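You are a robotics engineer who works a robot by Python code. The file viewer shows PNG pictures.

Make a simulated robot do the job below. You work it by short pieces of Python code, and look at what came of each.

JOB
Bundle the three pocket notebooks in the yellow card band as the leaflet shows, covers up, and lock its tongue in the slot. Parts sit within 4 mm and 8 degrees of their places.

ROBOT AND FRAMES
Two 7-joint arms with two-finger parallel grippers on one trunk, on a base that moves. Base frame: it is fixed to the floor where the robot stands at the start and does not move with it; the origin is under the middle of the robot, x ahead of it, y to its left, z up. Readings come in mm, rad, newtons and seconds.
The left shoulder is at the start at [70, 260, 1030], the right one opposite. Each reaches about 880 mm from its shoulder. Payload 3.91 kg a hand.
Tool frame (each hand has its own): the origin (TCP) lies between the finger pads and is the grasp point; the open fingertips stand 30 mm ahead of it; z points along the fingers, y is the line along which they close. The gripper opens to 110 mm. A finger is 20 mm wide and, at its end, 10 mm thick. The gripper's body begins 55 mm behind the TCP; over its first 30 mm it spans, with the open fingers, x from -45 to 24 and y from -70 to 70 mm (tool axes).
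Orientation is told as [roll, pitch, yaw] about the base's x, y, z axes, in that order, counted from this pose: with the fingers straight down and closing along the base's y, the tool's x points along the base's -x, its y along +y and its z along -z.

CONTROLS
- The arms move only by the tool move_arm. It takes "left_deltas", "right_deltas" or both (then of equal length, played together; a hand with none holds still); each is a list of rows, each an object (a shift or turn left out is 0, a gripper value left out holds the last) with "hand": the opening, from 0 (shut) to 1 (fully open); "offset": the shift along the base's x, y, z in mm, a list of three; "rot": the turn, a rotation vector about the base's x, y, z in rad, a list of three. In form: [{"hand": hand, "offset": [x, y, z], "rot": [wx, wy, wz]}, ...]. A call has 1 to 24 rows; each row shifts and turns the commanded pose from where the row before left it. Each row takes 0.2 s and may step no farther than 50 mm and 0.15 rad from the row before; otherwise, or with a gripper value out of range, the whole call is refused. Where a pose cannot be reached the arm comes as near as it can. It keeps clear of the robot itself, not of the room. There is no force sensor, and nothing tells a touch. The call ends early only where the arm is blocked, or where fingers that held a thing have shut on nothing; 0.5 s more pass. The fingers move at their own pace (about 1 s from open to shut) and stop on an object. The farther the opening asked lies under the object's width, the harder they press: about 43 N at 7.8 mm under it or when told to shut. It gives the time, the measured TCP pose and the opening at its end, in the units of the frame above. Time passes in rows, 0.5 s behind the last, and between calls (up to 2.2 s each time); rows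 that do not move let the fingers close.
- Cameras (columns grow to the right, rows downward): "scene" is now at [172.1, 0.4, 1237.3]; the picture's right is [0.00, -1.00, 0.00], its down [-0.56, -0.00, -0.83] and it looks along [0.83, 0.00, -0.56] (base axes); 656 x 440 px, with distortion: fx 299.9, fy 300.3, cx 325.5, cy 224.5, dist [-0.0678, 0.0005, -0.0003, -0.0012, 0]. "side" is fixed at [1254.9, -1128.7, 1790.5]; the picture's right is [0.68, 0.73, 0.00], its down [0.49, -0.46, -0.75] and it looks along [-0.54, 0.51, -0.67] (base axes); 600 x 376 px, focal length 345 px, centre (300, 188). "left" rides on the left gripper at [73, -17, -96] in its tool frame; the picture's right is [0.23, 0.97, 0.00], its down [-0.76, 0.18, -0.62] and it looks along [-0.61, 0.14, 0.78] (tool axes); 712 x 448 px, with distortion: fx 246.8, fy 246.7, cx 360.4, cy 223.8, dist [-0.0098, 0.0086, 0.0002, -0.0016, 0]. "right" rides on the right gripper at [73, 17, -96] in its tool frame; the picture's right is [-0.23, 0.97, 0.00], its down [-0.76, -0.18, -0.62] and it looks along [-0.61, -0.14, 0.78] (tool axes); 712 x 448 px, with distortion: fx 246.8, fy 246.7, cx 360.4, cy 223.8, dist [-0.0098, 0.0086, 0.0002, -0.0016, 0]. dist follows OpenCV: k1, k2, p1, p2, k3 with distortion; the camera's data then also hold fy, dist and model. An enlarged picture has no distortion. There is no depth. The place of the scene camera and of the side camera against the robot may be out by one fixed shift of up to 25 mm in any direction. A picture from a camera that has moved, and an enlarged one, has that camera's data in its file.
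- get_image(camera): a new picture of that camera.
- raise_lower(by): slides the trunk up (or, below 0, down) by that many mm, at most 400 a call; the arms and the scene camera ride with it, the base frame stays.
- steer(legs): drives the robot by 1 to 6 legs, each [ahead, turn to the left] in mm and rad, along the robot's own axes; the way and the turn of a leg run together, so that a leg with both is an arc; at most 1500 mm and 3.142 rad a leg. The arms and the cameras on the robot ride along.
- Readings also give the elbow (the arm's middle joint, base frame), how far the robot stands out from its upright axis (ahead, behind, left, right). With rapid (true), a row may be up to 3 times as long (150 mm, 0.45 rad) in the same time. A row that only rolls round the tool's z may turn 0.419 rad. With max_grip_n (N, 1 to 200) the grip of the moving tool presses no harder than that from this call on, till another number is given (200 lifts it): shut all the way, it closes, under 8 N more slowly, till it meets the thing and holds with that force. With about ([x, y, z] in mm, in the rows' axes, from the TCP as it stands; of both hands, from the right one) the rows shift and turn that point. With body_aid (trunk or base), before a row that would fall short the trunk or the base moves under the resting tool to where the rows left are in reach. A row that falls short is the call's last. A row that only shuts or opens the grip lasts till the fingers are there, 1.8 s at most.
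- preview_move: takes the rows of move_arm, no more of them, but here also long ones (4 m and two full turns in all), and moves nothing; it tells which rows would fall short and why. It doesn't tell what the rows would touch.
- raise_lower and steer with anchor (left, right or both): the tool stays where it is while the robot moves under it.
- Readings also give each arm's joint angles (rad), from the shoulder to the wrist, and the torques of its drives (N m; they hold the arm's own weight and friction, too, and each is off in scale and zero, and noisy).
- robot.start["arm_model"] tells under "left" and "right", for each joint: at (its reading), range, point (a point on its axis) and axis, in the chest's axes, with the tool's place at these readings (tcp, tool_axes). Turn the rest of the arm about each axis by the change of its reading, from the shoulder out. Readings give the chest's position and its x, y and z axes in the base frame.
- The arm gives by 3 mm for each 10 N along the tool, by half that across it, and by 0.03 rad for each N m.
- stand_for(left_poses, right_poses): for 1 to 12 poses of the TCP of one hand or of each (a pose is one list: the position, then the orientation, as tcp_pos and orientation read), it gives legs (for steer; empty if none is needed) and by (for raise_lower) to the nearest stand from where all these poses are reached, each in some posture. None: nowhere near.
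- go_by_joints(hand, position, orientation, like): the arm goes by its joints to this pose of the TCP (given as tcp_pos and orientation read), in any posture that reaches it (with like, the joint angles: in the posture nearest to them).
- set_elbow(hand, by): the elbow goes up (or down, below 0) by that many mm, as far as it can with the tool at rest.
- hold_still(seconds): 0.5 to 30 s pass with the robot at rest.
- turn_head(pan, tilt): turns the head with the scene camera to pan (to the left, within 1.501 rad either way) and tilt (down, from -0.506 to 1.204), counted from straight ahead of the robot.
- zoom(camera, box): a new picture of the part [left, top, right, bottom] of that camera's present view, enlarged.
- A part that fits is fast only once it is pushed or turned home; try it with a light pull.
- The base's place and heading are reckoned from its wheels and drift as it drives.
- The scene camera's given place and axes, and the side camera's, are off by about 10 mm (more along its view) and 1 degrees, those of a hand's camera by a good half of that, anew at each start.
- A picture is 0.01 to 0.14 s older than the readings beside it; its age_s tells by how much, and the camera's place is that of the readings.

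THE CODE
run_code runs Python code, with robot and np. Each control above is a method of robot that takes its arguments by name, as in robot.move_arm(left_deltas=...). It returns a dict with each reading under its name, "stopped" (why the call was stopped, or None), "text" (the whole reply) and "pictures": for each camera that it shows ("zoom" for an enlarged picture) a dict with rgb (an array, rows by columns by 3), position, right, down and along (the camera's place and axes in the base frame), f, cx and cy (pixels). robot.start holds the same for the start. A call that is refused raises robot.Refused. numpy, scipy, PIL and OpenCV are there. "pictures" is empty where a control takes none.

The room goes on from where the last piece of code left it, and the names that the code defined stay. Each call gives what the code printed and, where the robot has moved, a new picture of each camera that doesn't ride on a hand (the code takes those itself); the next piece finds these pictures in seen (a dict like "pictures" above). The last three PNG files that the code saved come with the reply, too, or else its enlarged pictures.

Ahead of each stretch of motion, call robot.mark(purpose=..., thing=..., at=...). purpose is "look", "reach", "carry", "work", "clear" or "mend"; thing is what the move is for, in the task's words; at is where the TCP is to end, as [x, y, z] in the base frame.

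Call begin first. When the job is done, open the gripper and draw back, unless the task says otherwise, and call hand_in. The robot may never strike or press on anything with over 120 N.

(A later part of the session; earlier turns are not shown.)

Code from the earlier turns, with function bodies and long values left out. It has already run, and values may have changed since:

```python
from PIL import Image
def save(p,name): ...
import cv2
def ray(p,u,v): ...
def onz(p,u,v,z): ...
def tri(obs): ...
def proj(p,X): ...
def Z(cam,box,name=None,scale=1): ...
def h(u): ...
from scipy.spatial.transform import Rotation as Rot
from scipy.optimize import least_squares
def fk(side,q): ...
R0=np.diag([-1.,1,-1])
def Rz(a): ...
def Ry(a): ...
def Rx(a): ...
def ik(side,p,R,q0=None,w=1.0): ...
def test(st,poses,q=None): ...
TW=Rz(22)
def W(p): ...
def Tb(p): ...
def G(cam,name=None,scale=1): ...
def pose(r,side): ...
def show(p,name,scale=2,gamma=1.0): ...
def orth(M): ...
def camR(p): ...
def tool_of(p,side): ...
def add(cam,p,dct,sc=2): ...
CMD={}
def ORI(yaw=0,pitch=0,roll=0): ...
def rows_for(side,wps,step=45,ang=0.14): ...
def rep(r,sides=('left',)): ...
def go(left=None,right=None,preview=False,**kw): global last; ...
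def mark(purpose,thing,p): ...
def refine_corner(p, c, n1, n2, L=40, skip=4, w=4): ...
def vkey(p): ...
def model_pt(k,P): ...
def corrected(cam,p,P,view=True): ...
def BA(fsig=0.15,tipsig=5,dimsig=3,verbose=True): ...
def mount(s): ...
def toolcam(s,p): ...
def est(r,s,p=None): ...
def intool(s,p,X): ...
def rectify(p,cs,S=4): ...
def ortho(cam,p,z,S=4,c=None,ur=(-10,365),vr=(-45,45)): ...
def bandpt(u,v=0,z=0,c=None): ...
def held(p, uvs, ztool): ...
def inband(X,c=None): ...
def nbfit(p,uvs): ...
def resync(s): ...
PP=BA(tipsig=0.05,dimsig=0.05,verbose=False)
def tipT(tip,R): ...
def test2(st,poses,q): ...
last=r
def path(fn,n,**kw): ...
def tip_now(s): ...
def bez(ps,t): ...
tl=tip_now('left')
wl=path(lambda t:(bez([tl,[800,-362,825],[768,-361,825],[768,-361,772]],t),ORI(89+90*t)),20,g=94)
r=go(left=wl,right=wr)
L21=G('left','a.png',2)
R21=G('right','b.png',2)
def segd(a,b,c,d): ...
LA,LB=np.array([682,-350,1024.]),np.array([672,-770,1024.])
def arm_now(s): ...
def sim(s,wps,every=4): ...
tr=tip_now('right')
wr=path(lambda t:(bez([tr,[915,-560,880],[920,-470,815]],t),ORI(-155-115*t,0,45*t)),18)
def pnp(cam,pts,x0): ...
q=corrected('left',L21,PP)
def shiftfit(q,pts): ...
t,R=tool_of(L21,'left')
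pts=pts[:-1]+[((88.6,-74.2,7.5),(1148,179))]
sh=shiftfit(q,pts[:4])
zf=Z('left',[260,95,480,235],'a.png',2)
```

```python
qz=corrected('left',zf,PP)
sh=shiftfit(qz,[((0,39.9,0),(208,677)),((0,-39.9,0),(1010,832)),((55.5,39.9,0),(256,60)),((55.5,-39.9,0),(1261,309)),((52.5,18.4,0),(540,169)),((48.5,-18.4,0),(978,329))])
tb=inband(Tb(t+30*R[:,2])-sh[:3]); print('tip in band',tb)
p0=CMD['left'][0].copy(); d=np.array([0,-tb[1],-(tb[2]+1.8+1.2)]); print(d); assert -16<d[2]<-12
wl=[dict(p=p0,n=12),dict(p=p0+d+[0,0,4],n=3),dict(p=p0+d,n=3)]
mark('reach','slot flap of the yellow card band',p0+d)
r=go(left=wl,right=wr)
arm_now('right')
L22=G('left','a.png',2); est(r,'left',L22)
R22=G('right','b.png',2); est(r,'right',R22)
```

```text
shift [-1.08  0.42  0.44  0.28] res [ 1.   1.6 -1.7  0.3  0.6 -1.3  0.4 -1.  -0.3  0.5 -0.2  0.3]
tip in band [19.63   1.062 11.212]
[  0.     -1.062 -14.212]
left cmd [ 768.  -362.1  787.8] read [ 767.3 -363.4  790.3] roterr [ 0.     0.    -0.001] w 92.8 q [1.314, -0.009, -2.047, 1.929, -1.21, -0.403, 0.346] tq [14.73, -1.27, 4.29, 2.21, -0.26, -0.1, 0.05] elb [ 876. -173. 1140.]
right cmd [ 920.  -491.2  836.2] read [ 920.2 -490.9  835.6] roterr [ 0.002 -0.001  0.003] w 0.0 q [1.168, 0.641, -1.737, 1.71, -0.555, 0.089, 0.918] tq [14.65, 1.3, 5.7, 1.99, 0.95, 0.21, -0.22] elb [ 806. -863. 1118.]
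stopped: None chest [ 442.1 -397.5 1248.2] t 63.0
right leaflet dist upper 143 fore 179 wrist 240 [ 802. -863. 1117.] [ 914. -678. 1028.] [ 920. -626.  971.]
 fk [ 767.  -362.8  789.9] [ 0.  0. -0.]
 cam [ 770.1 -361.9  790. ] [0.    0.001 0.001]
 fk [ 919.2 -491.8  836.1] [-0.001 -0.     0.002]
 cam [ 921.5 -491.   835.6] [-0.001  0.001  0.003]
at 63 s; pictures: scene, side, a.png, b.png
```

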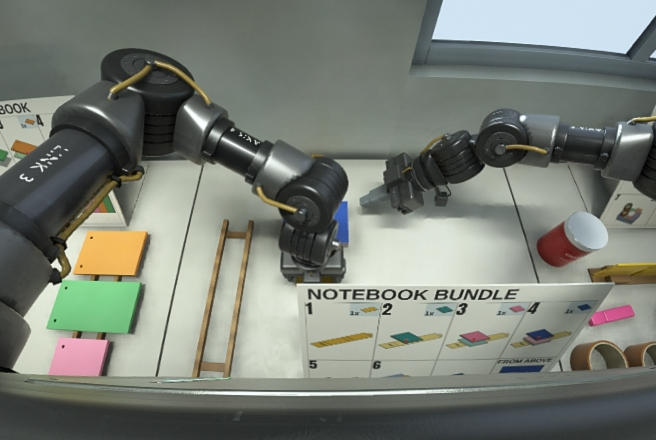

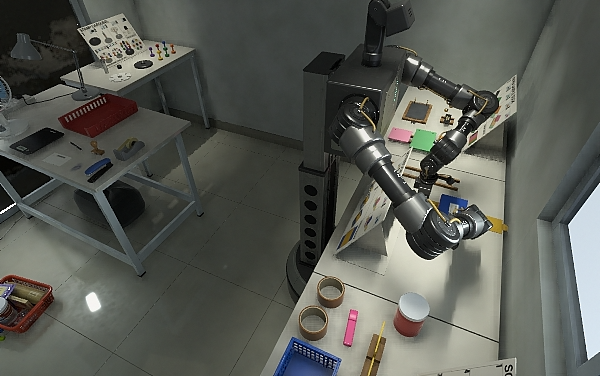

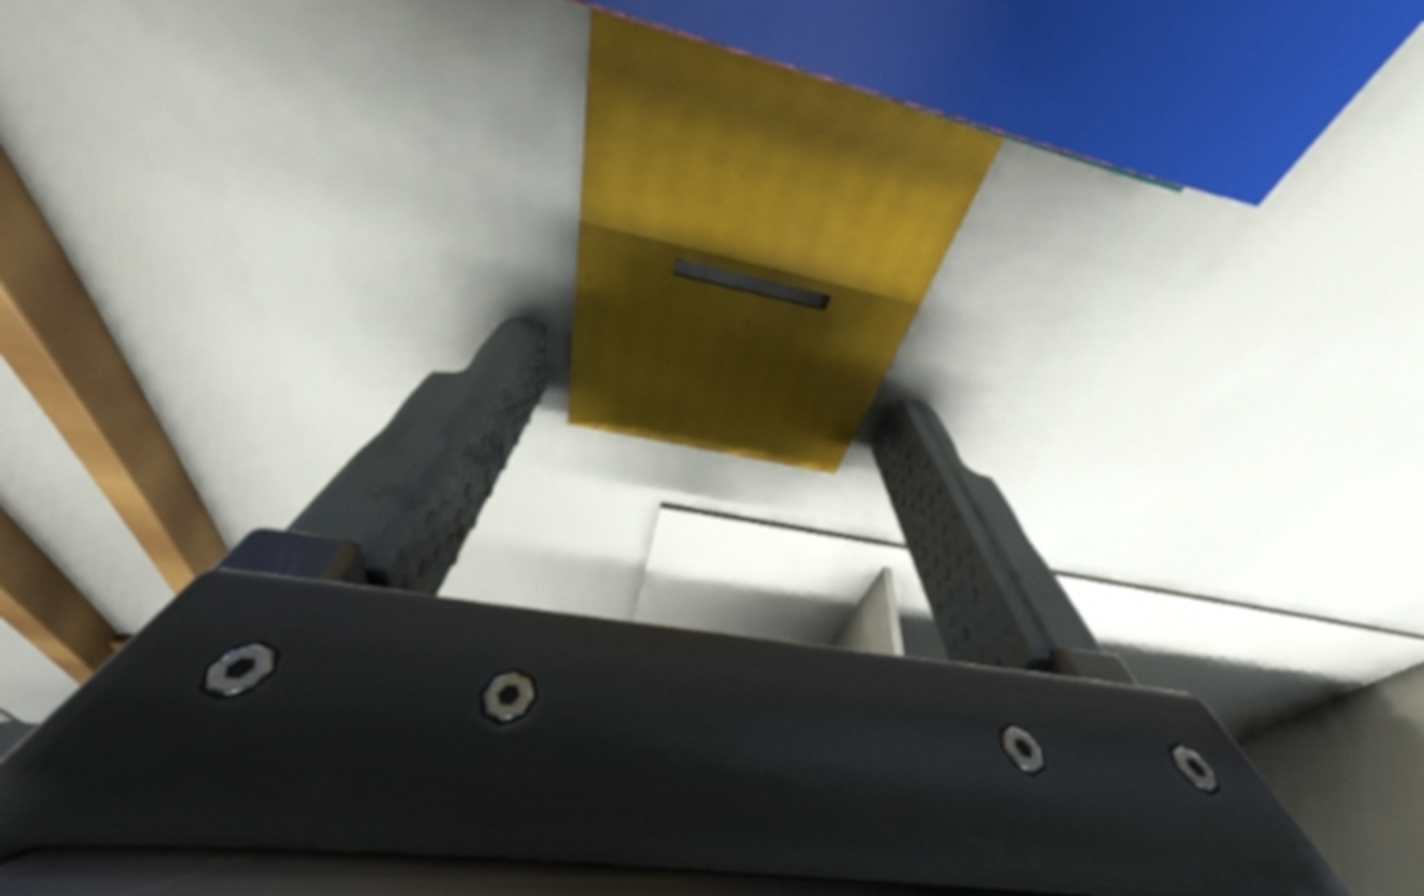

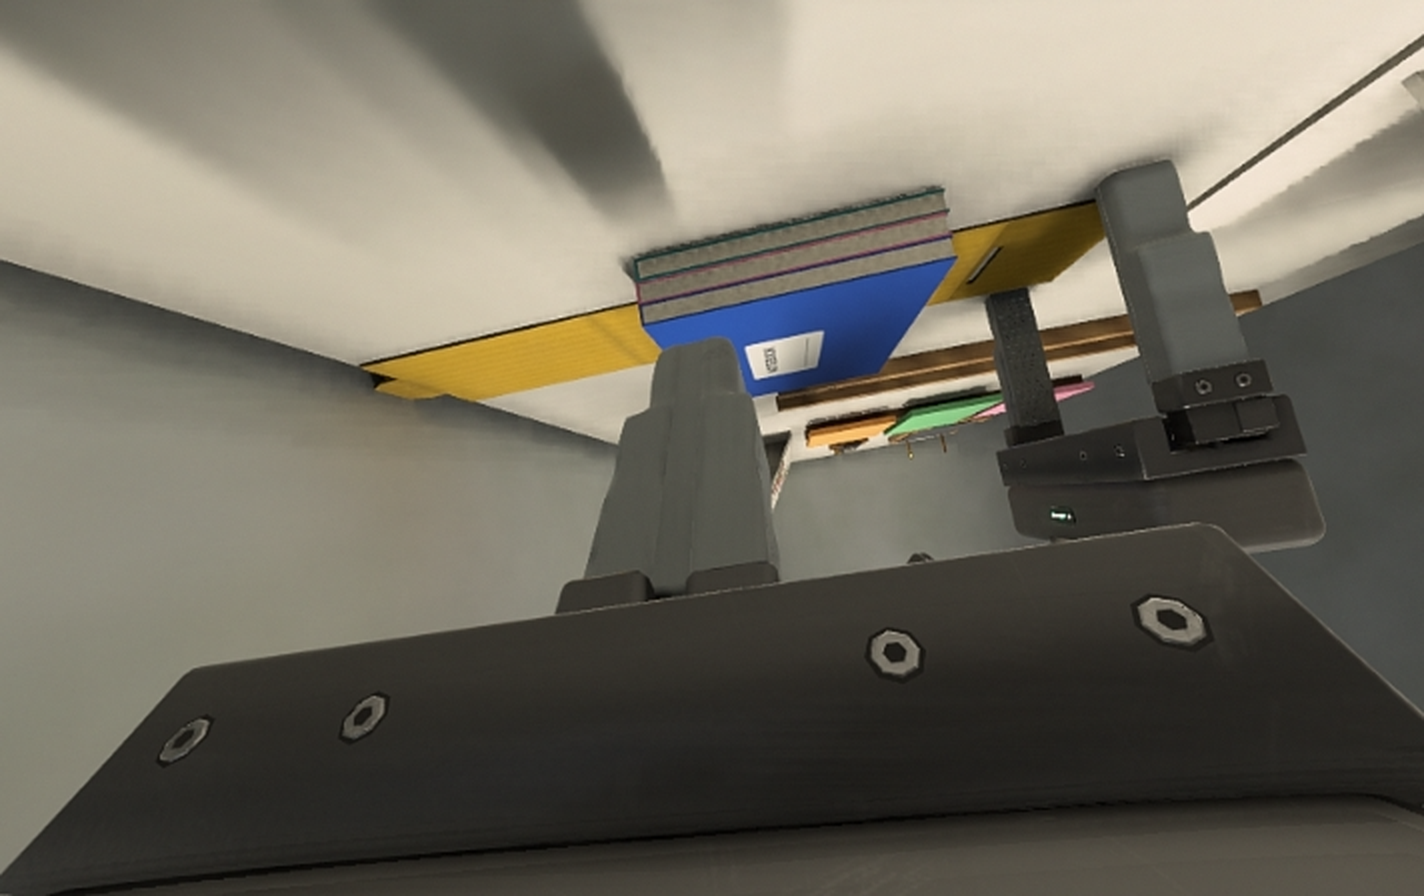

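```python
def flip(p):
    q=dict(p); a=np.asarray(p['rgb']); q['rgb']=a[::-1,::-1].copy(); q['flip']=True; return q
def ZR(box,name,gamma=0.8):
    p=Z('right',box); show(flip(p),name,2,gamma); return p
def uf(p,u,v): 
    H,Wd=np.asarray(p['rgb']).shape[:2]; return (2*Wd-1-u,2*H-1-v)
mark('reach','slot flap of the yellow card band',CMD['left'][0])
r=go(left=[dict(g=70,n=1)],max_grip_n=12)
za=ZR([470,65,630,165],'b.png')
L23=G('left','a.png',2); est(r,'left',L23)
```

```text
left cmd [ 768.  -362.1  787.8] read [ 767.6 -363.2  790.3] roterr [ 0.     0.    -0.001] w 79.1 q [1.314, -0.009, -2.047, 1.927, -1.21, -0.403, 0.344] tq [14.19, -1.16, 4.58, 2.34, 0.2, -0.33, 0.09] elb [ 876. -173. 1140.]
stopped: None chest [ 442.  -397.3 1248.2] t 64.6
 fk [ 767.6 -362.6  789.7] [ 0.    -0.001 -0.   ]
 cam [ 770.4 -361.7  790. ] [0.    0.001 0.   ]
at 65 s; pictures: scene, side, b.png, a.png
```

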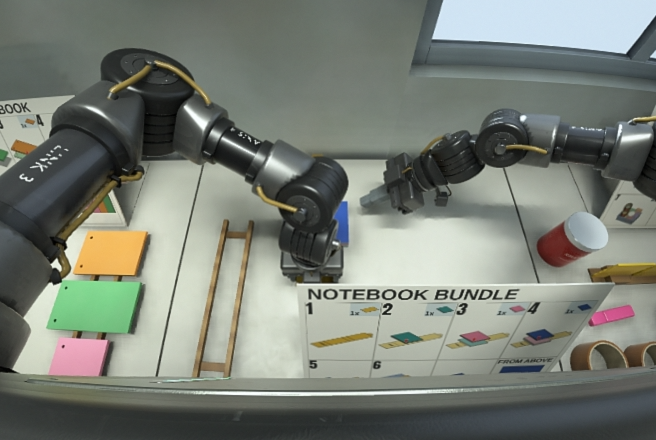

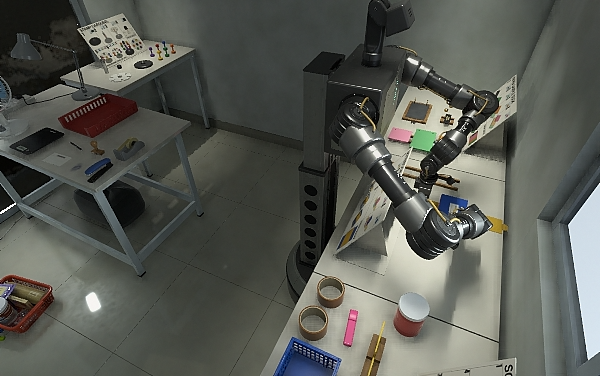

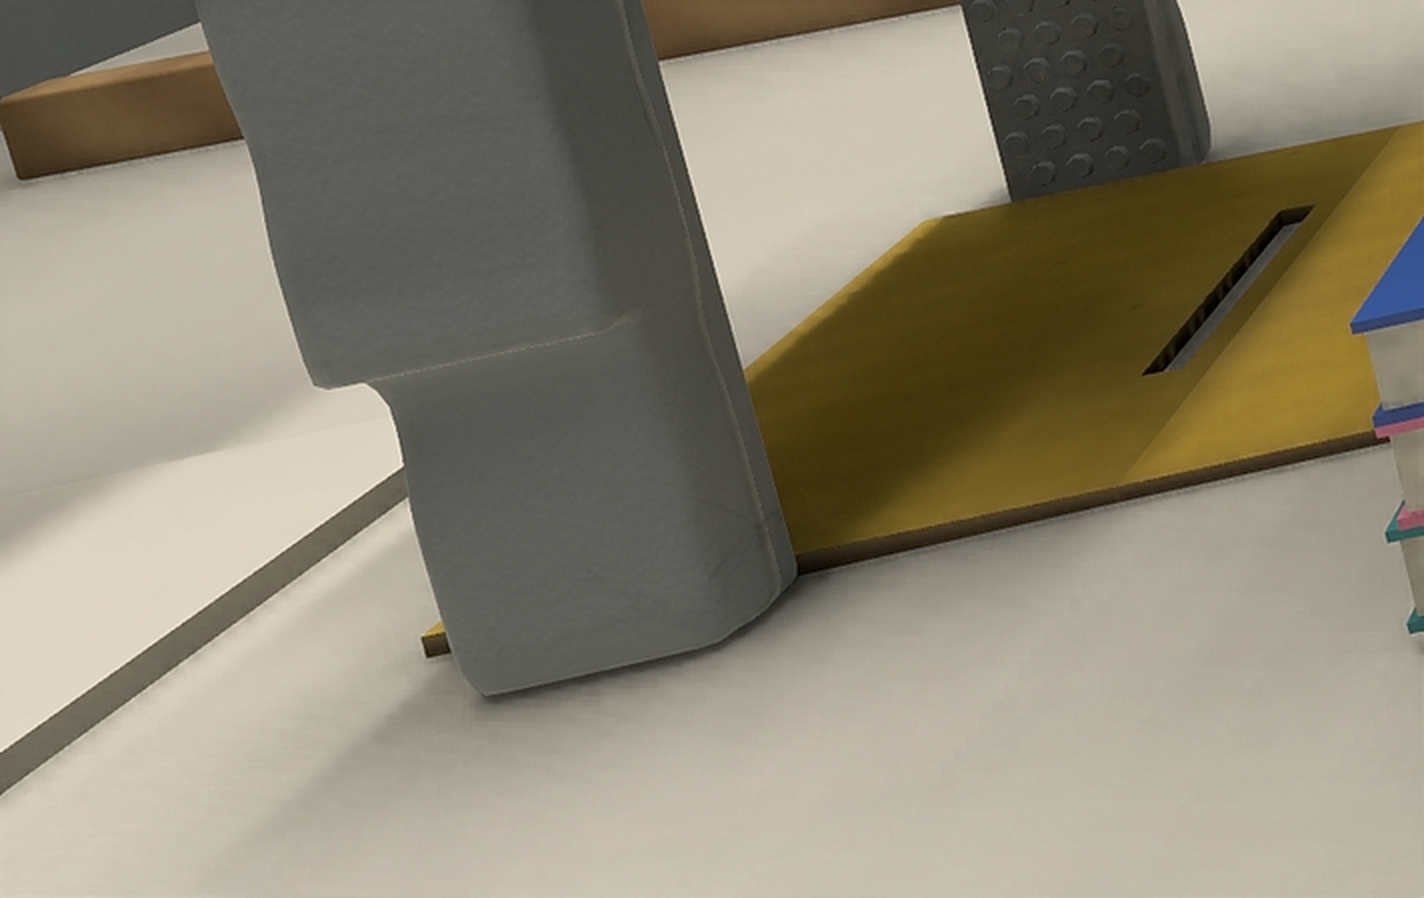

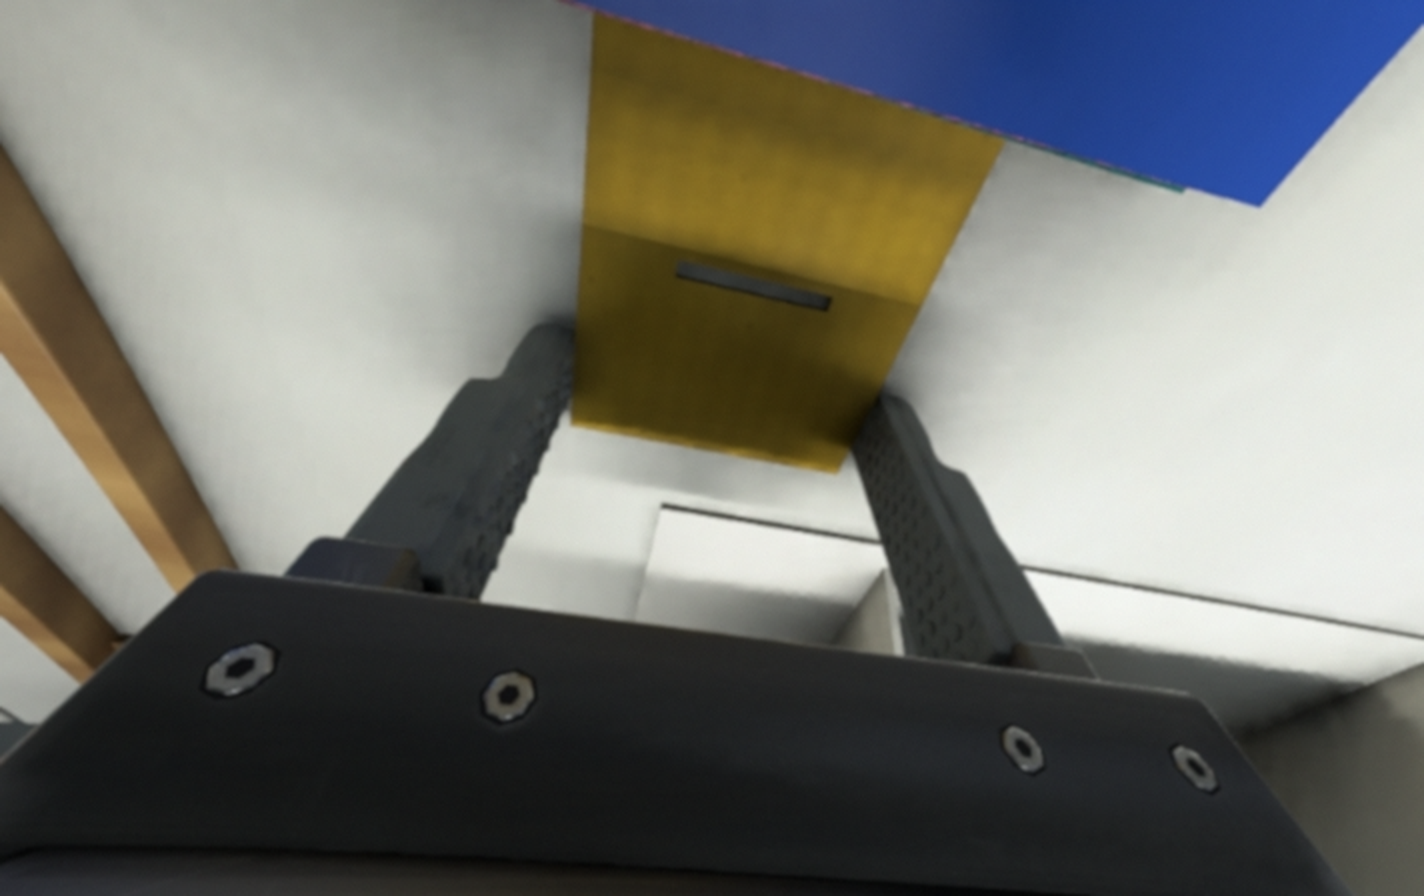

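```python
BY=-1.0
def BORI(yaw,pitch=0,roll=0): return Rz(BY)@Rx(roll)@Ry(pitch)@Rz(yaw)@R0
def bv(s,z,v=0): return Rz(BY)@np.array([s,v,z],float)
def cs(a): return np.cos(np.radians(a))
def sn(a): return np.sin(np.radians(a))
tip0=tip_now('left')+[0,0,1.9]
H2=tip0+bv(36+27.2,0.9)
def Fpose(a1,a2):
    a=a1+a2; R=BORI(180,a)
    return H2+bv(-27.2*cs(a2)-36*cs(a),27.2*sn(a2)+36*sn(a))+0.9*R[:,2],R
wl=[dict(p=CMD['left'][0]+[0,0,1.9],n=1)]+path(lambda t:Fpose(38*t,10*t),10)
go(left=wl,preview=True)
mark('work','slot flap of the yellow card band',wl[-1]['p'])
r=go(left=wl)
if r['stopped']: resync('left')
za=ZR([380,60,640,224],'b.png')
L24=G('left','a.png',2); est(r,'left',L24)
```

```text
11 rows: every row is in reach
left cmd [ 801.9 -362.7  811.5] read [ 801.9 -362.8  812.6] roterr [ 0.     0.001 -0.001] w 79.0 q [1.332, -0.101, -2.14, 1.155, -1.253, 0.787, -0.37] tq [18.87, -1.58, 4.54, 0.74, -0.37, 0.37, 0.11] elb [ 873. -206. 1147.]
stopped: None chest [ 444.5 -397.1 1248. ] t 67.2
 fk [ 803.2 -362.3  811.6] [ 0.001 -0.003 -0.   ]
 cam [ 801.3 -363.2  813.1] [-0.002 -0.    -0.002]
at 67 s; pictures: scene, side, b.png, a.png
```

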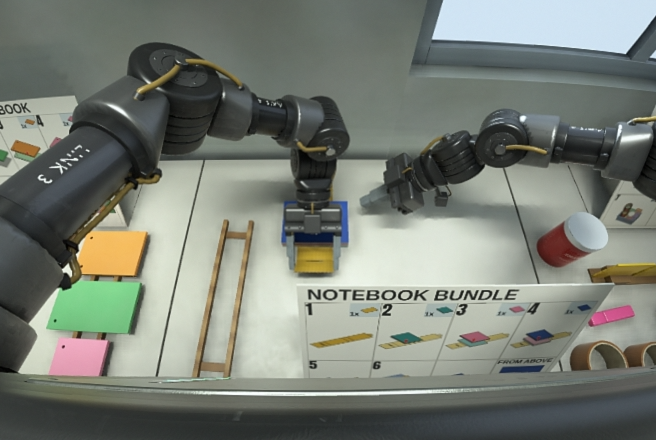

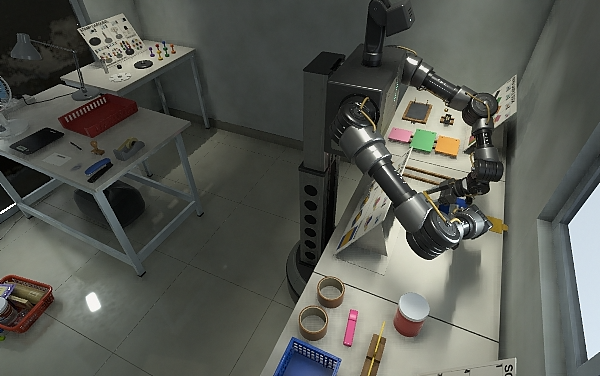

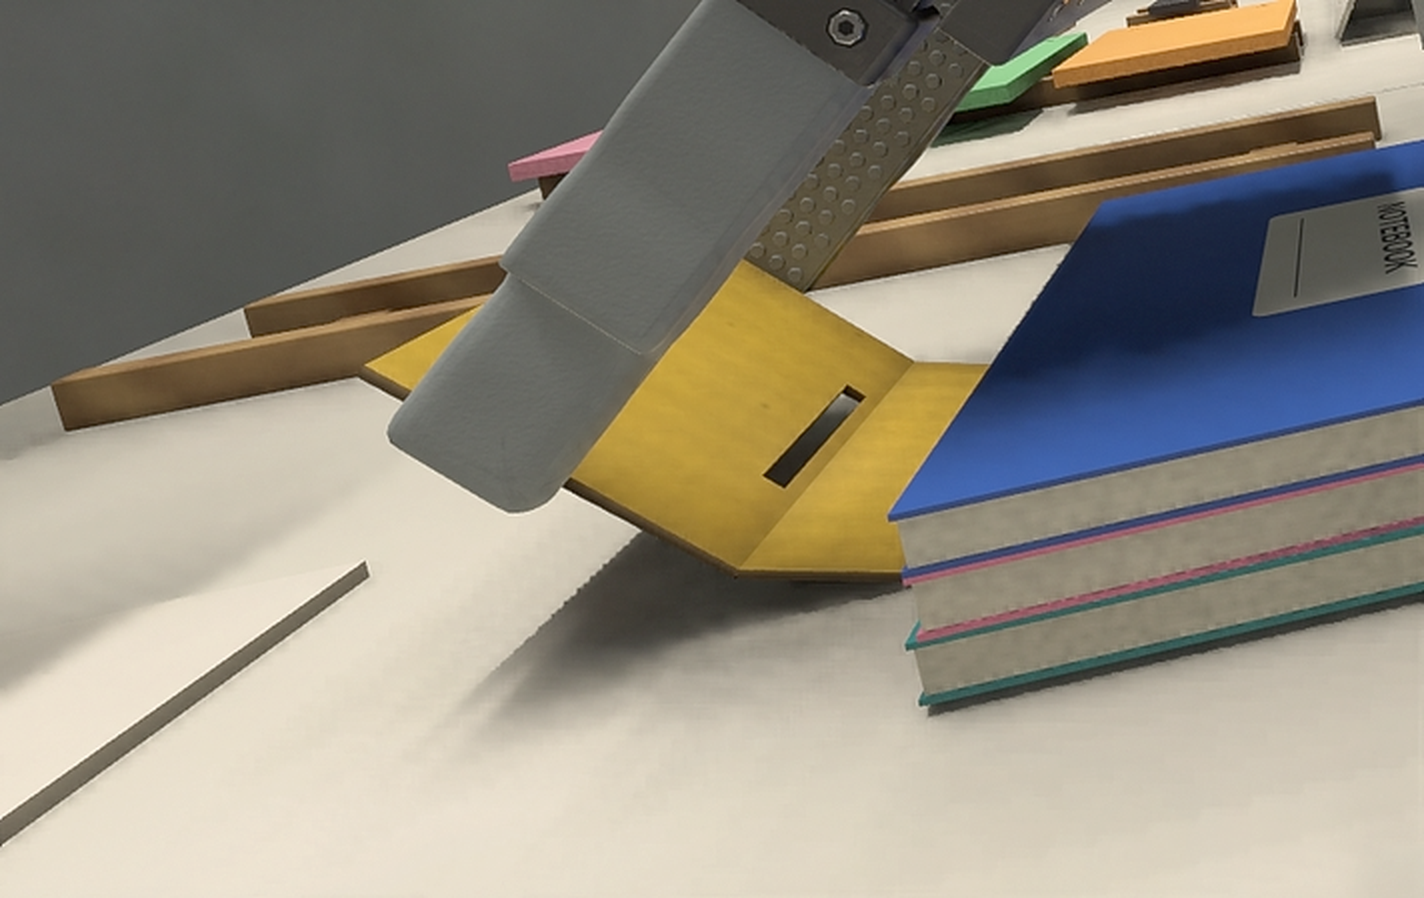

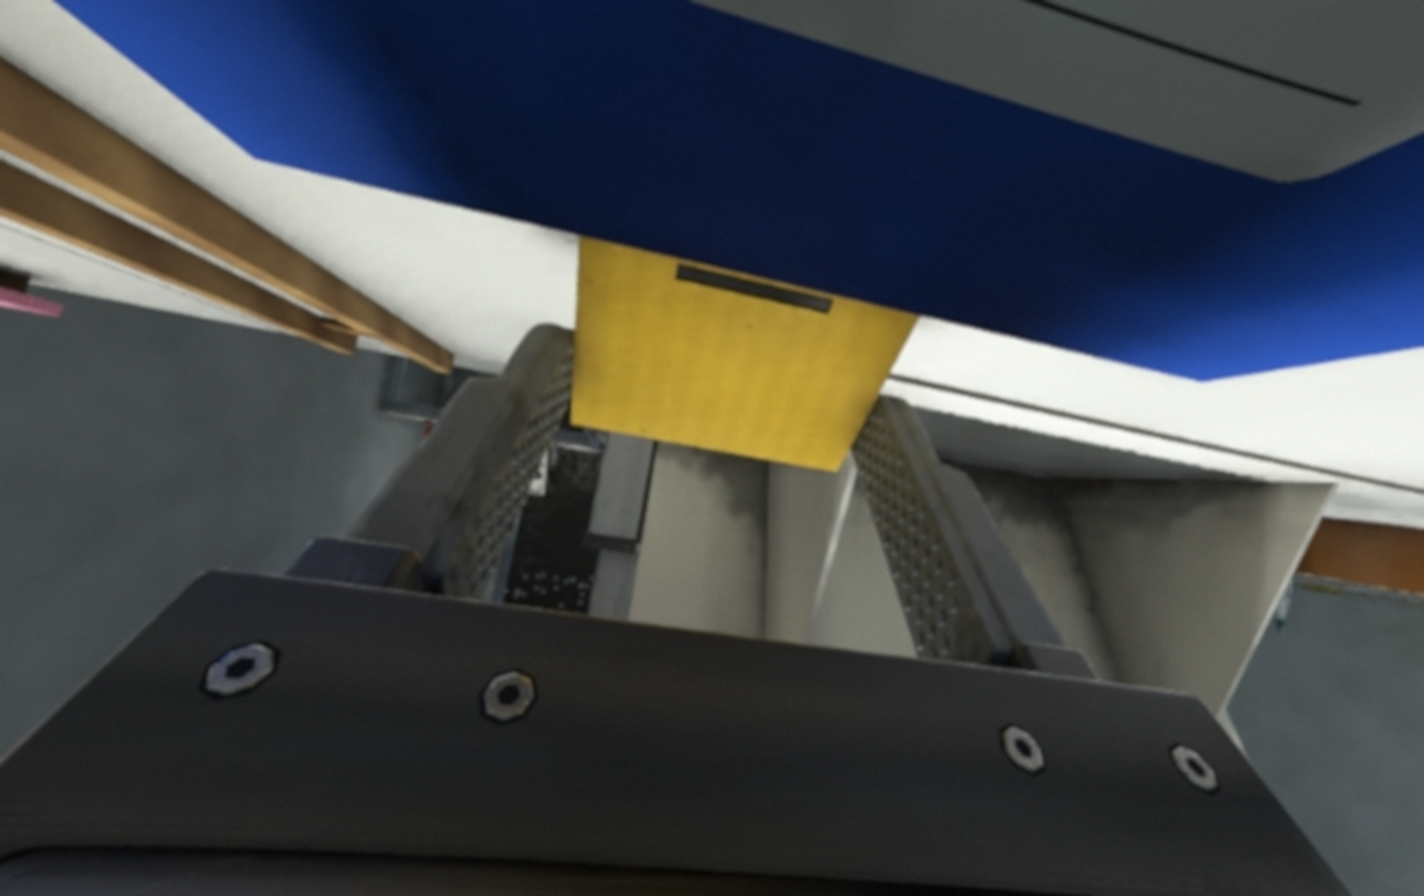

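```python
zb0=za
mark('work','slot flap of the yellow card band',CMD['left'][0])
r=go(left=[dict(g=92,n=1)])
za=ZR([380,60,640,224],'b.png')
q=corrected('right',R22,PP)
SH=shiftfit(q,[((90.5,-74.1,24),(957,258)),((195.5,-74.1,24),(642,324)),((90.3,74,24),(880,372)),((88.6,-74.2,0),(941,188)),((193.8,-75,0),(636,260)),((335.3,-40,0),(362,366)),((0,40,0),(1050,281))])
def profile(p,name,sr=(-10,150),zr=(-8,92),v=-40,S=8,cam='right',sh=None,gamma=0.8,ret=False):
    sh=SH if sh is None else sh
    q=corrected(cam,p,PP,view=False)
    ss,zz=np.meshgrid(np.arange(sr[0]*S,sr[1]*S)/S,-np.arange(-zr[1]*S,-zr[0]*S)/S)
    c=PP['band']; X=np.stack([ss.ravel(),0*ss.ravel()+v,zz.ravel()],1)@Rz(c[2]).T+[c[0],c[1],PP['bz'][0]]
    X=X+sh[:3]+np.cross([0,0,sh[3]/1000],X-bandpt(140))
    m=proj(q,X).reshape(ss.shape+(2,)).astype(np.float32)
    im=cv2.remap((255*(np.asarray(p['rgb'])/255.)**gamma).astype(np.uint8),m[...,0],m[...,1],cv2.INTER_CUBIC)
    for s in range(int(np.ceil(sr[0]/10))*10,sr[1],10):
        for z in range(int(np.ceil(zr[0]/10))*10,zr[1],10):
            cv2.drawMarker(im,(int((s-sr[0])*S),int((zr[1]-z)*S)),(255,0,0),cv2.MARKER_CROSS,5,1)
            if s-sr[0]<10: cv2.putText(im,str(z),(4,int((zr[1]-z)*S)-3),0,0.45,(255,0,0),1)
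        cv2.putText(im,str(s),(int((s-sr[0])*S)-10,im.shape[0]-5),0,0.45,(255,0,0),1)
    if ret: return im
    Image.fromarray(im).save(name)
Image.fromarray(np.vstack([profile(zb0,None,zr=(-8,55),ret=True),profile(za,None,zr=(-8,55),ret=True)])).save('a.png')
```

```text
left cmd [ 801.9 -362.7  811.5] read [ 802.1 -363.1  812.5] roterr [ 0.     0.001 -0.003] w 92.5 q [1.332, -0.103, -2.142, 1.154, -1.253, 0.791, -0.372] tq [19.3, -2.49, 4.73, 0.27, -0.56, 0.38, 0.11] elb [ 876. -205. 1145.]
stopped: None chest [ 444.4 -397.  1248. ] t 67.7
shift [ 0.36  1.62 -0.5  -0.62] res [-1.1 -0.2  0.   1.  -1.3  0.2  1.6 -0.2 -0.1 -0.4  0.3  0.2  0.  -0.6]
at 68 s; pictures: scene, side, b.png, a.png
```

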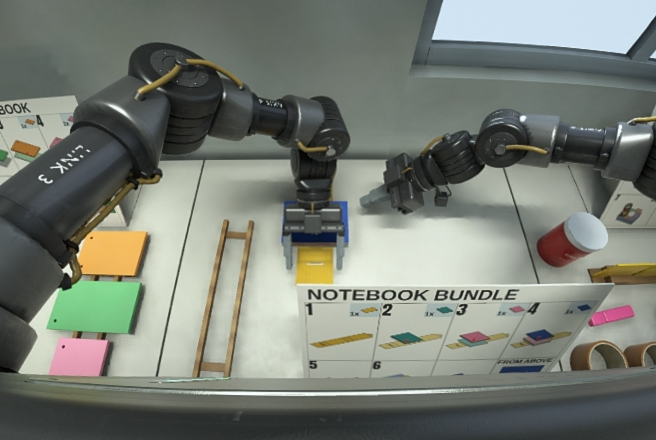

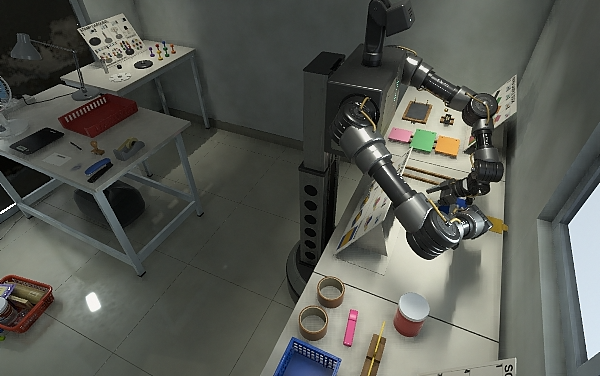

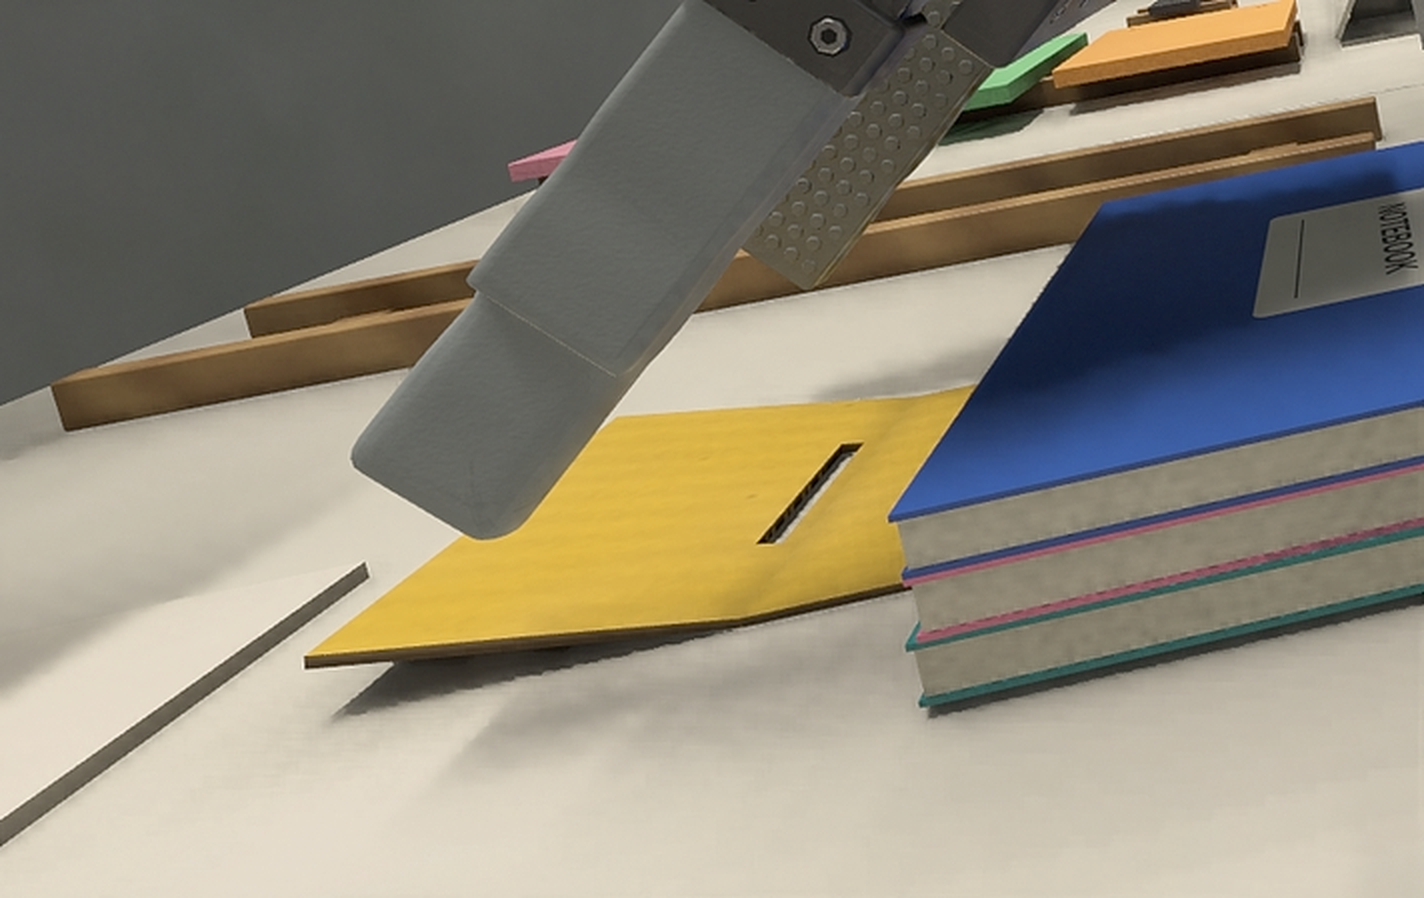

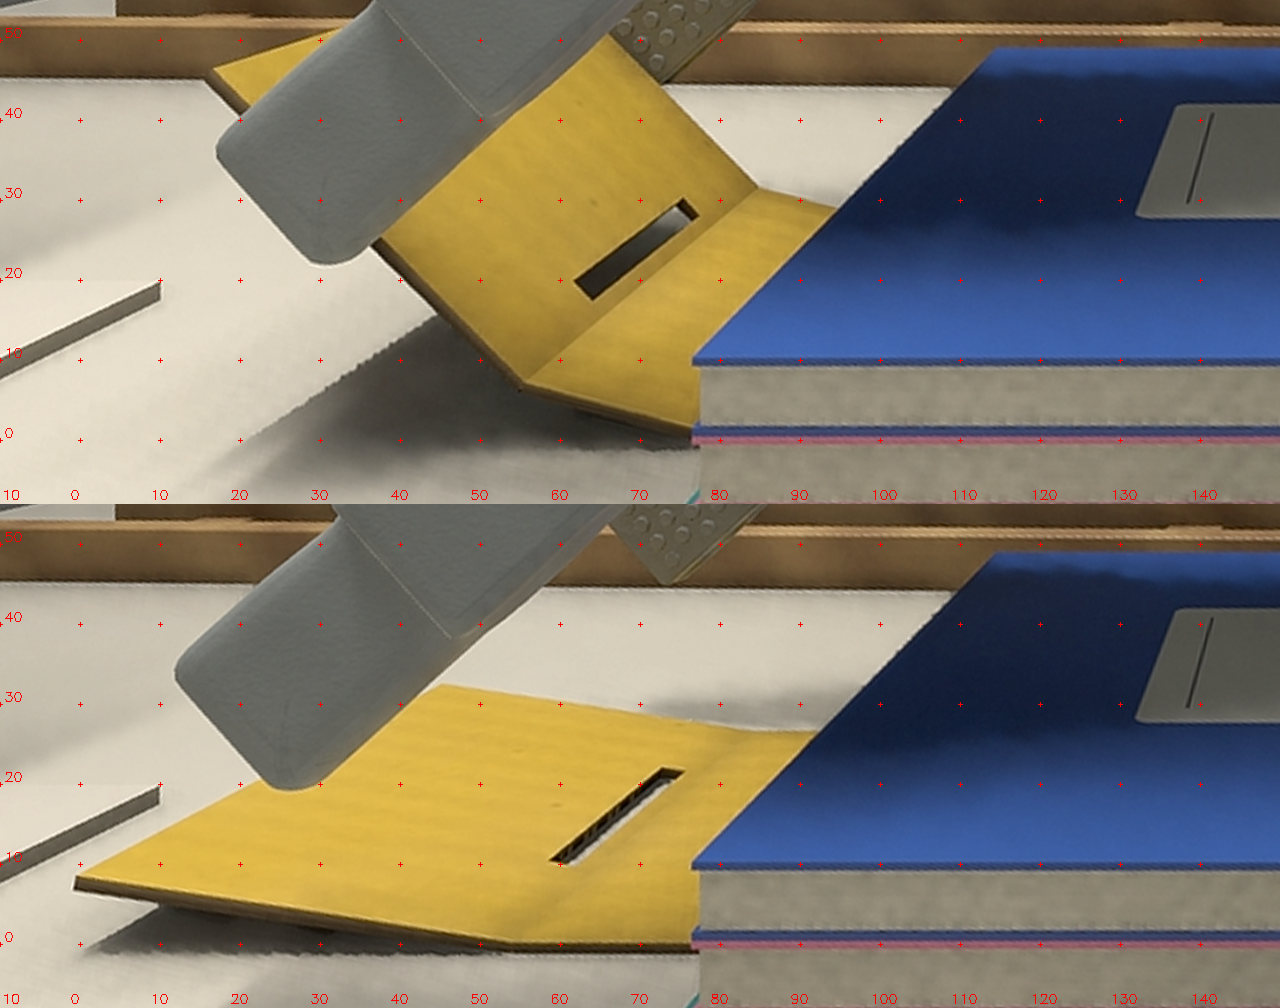

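```python
def tip_band(s,p,sh):
    t,R=tool_of(p,s); return inband(Tb(t+30*R[:,2])-sh[:3])
tb=tip_band('right',R22,SH); print('right tip in band',tb)
OFFR=tip_now('right')-bandpt(*tb); print(OFFR)
def RP(s,v,z): return bandpt(s,v,z)+OFFR
def Epose(a1,a2,pitch,depth=8.7,dx=0.5):
    R=BORI(180,pitch); a=a1+a2
    return H2+bv(-27.2*cs(a2)-55.5*cs(a),27.2*sn(a2)+55.5*sn(a))+depth*R[:,2]+dx*R[:,0],R
tl=tip_now('left'); tr=tip_now('right'); te,_=Epose(8.8,0,0); th_=RP(181,-37,24+7.07-1.5)
wl=path(lambda t:(bez([tl,te+[0,0,25],te+[0,0,4]],t),BORI(180,48*(1-t))),8)+[dict(p=tipT(te,BORI(180)),n=2)]
wr=path(lambda t:(bez([tr,th_+[0,-5,22],th_+[0,0,5]],t),BORI(90,0,45)),7)+[dict(p=tipT(th_,BORI(90,0,45)),n=3)]
go(left=wl,right=wr,preview=True)
mark('reach','slot flap of the yellow card band',wl[-1]['p'])
r=go(left=wl,right=wr)
arm_now('left');arm_now('right')
L25=G('left','a.png',2); est(r,'left',L25)
R25=G('right'); show(flip(R25),'b.png',2,0.8); est(r,'right',R25)
```

```text
right tip in band [ 172.489 -107.495   54.684]
[-1.053  1.383  0.155]
10 rows: every row is in reach
left cmd [ 749.7 -361.7  790.4] read [ 749.6 -361.   789.3] roterr [-0.001 -0.003  0.006] w 92.5 q [1.323, -0.04, -2.087, 1.983, -1.197, -0.429, 0.431] tq [14.93, -2.25, 4.88, 2.64, 0.04, -0.3, 0.01] elb [ 877. -184. 1140.]
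right cmd [ 929.3 -420.9  811.1] read [ 930.7 -420.9  814.8] roterr [ 0.004 -0.004  0.002] w 0.0 q [1.114, 0.464, -1.714, 1.583, -0.539, 0.023, 0.941] tq [11.65, 0.91, 3.38, 1.74, 0.31, -0.06, -0.25] elb [ 825. -803. 1089.]
stopped: None chest [ 442.4 -396.4 1248.1] t 70.2
left leaflet dist upper 250 fore 99 wrist 78 [ 876. -182. 1141.] [ 777. -374. 1051.] [ 748. -360.  980.]
right leaflet dist upper 126 fore 167 wrist 250 [ 823. -802. 1089.] [ 925. -609. 1003.] [ 927. -555.  947.]
 fk [ 748.8 -360.6  790.4] [-0.001 -0.004  0.004]
 cam [ 750.8 -361.9  789.7] [-0.002 -0.004  0.004]
 fk [ 929.8 -420.7  813.2] [ 0.002 -0.004  0.003]
 cam [ 930.7 -419.8  812.6] [ 0.003 -0.002  0.004]
at 70 s; pictures: scene, side, a.png, b.png
```

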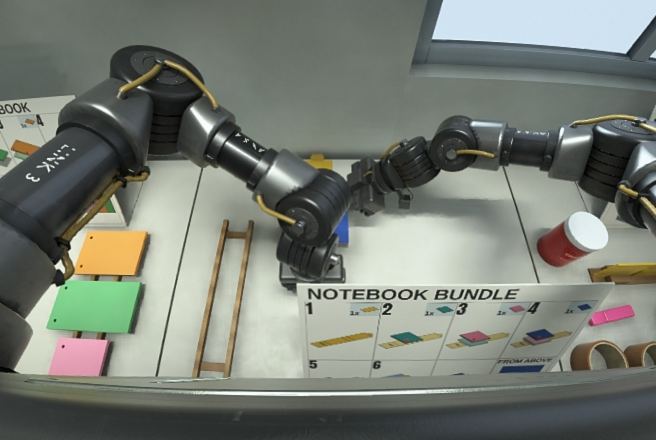

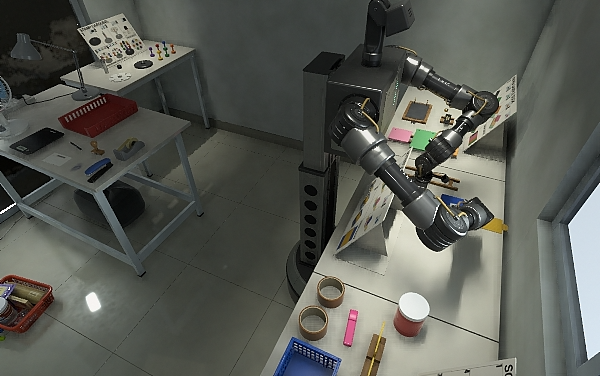

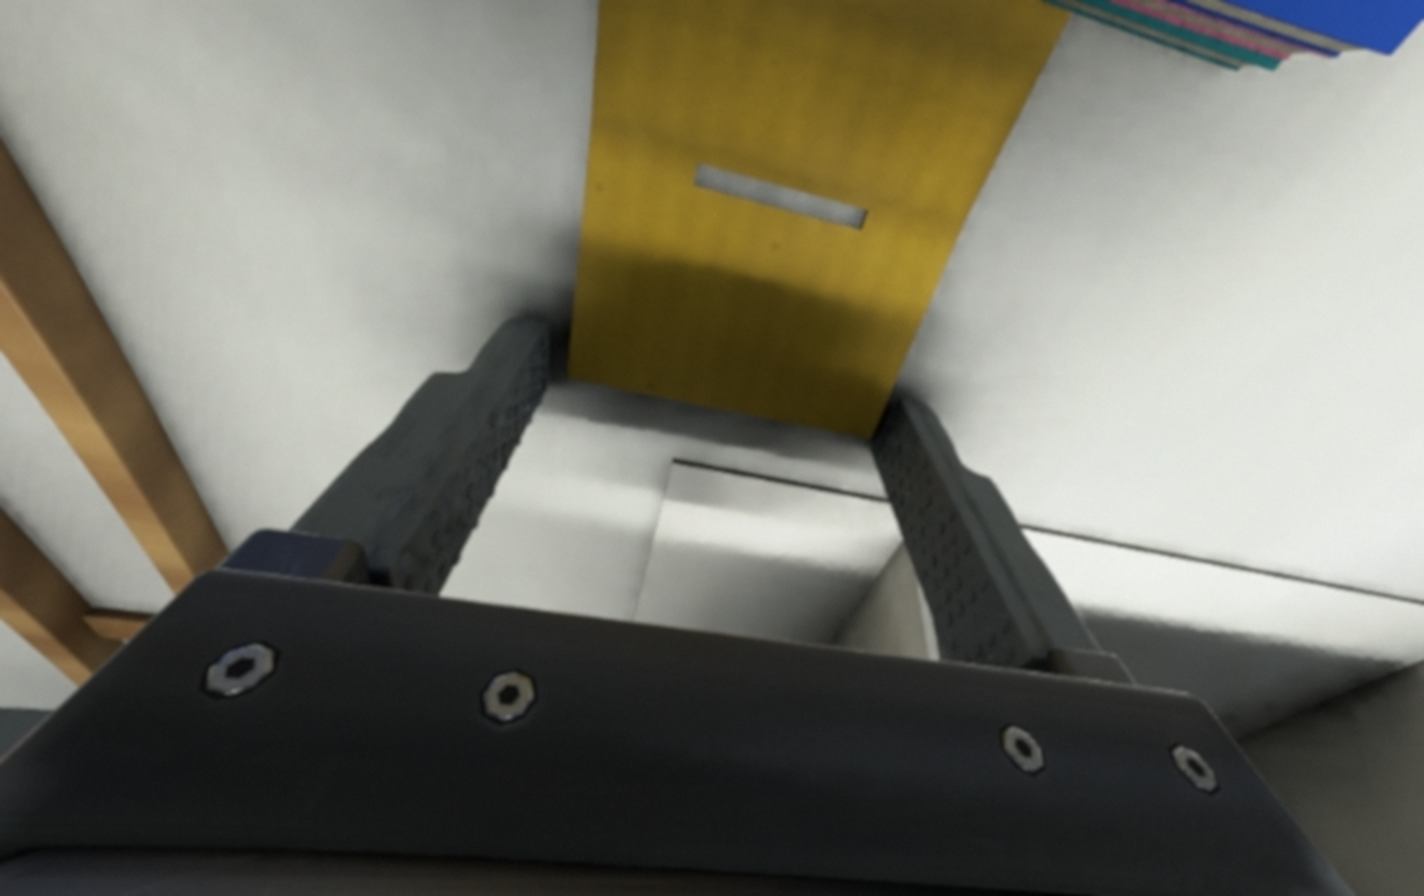

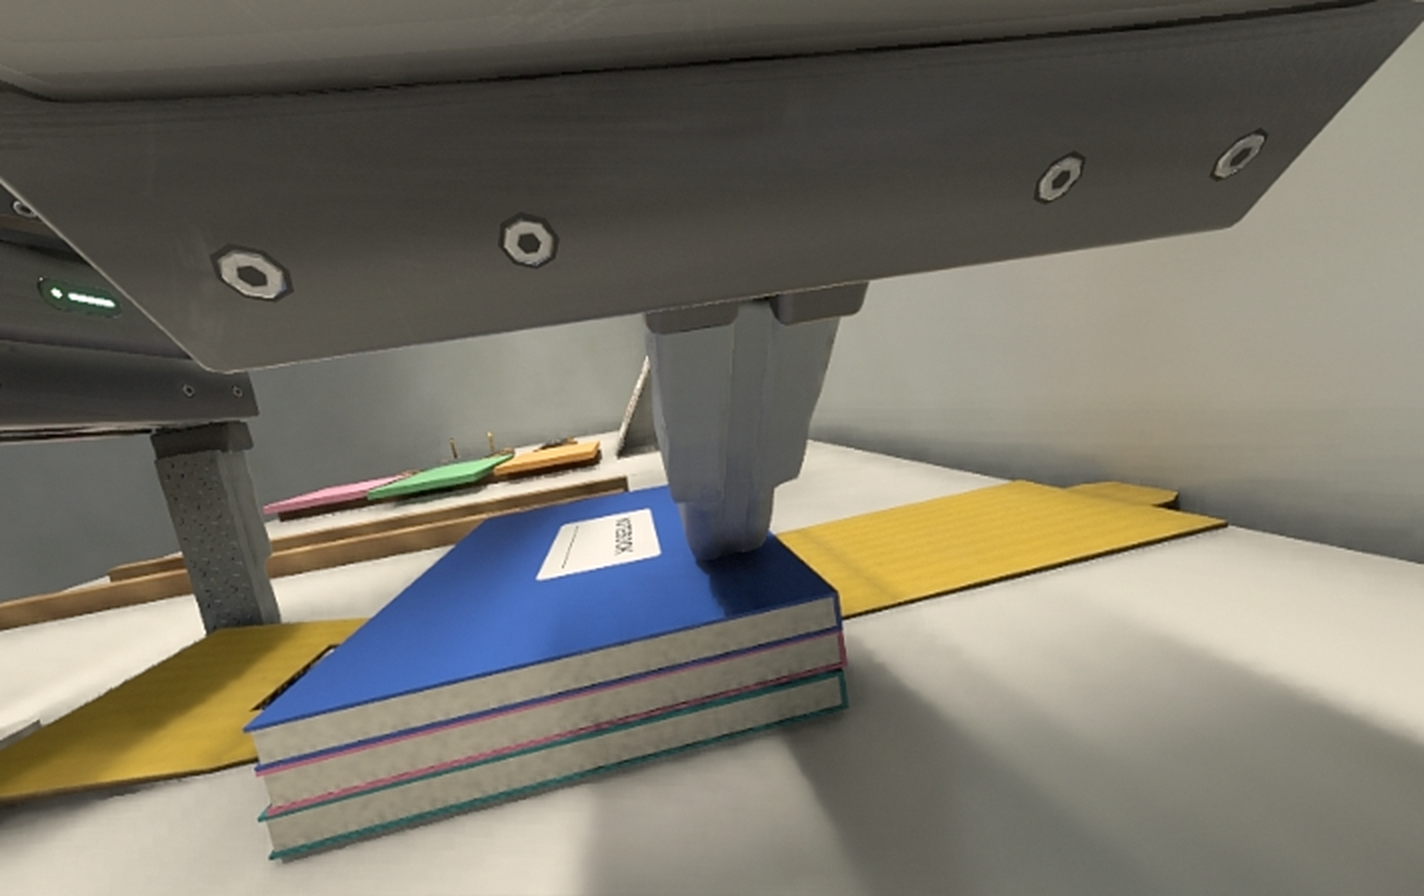

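```python
STK=[(90.5,-74.1,24),(195.5,-74.1,24),(90.3,74,24),(88.6,-74.2,0),(193.8,-75,0)]
q=corrected('right',R25,PP)
SH=shiftfit(q,list(zip(STK+[(335.3,-40,0)],[uf(R25,*a) for a in[(243,726),(837,589),(484,519),(270,860),(848,708),(1228,521)]])))
print(tip_band('right',R25,SH))
mark('work','slot flap of the yellow card band',tipT(*Epose(88,14,25)))
r=go(left=[dict(g=70,n=1)],max_grip_n=6)
L26=G('left')
assert 77<r['left_gripper_width']<81
def keys(fn,ks):
    return [dict(p=tipT(*fn(*k)),R=fn(*k)[1],n=1) for k in ks]
ks=[(13,0.5,4),(20,1.5,11),(27,3,18),(34,4.5,24),(42,6,29),(50,7.5,32),(58,9,33),(66,10,33),(74,11.5,31),(82,13,28),(88,14,25)]
r=go(left=keys(Epose,ks))
if r['stopped']: resync('left')
L27=G('left','a.png',2); est(r,'left',L27)
R27=G('right'); show(flip(R27),'b.png',2,0.8)
profile(Z('right',[400,10,712,260]),'c.png')
```

```text
shift [ 0.55  0.89  0.15 -1.26] res [-0.6 -0.6 -0.2  0.2 -1.2  0.4  0.8 -0.2  0.4  0.8  0.1 -0.3]
[180.656 -35.332  31.187]
left cmd [ 749.7 -361.7  790.4] read [ 750.3 -361.6  791. ] roterr [-0.002  0.002  0.006] w 79.2 q [1.323, -0.04, -2.084, 1.977, -1.197, -0.421, 0.426] tq [14.71, -1.38, 5.52, 3.27, 0.25, -0.11, -0.01] elb [ 876. -181. 1140.]
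stopped: None chest [ 442.5 -396.3 1248.1] t 72.0
left cmd [ 825.8 -363.1  840.5] read [ 825.5 -363.3  841. ] roterr [0.    0.002 0.   ] w 79.3 q [1.436, 0.035, -1.983, 1.559, -1.18, 0.309, -0.058] tq [19.89, -1.05, 6.63, 1.08, 0.29, -0.24, 0.07] elb [ 891. -157. 1187.]
stopped: None chest [ 443.5 -396.6 1249.7] t 74.7
 fk [ 825.4 -362.8  840.5] [ 0.003  0.003 -0.001]
 cam [ 827.4 -363.1  841.1] [0.001 0.001 0.   ]
at 75 s; pictures: scene, side, a.png, b.png, c.png
```

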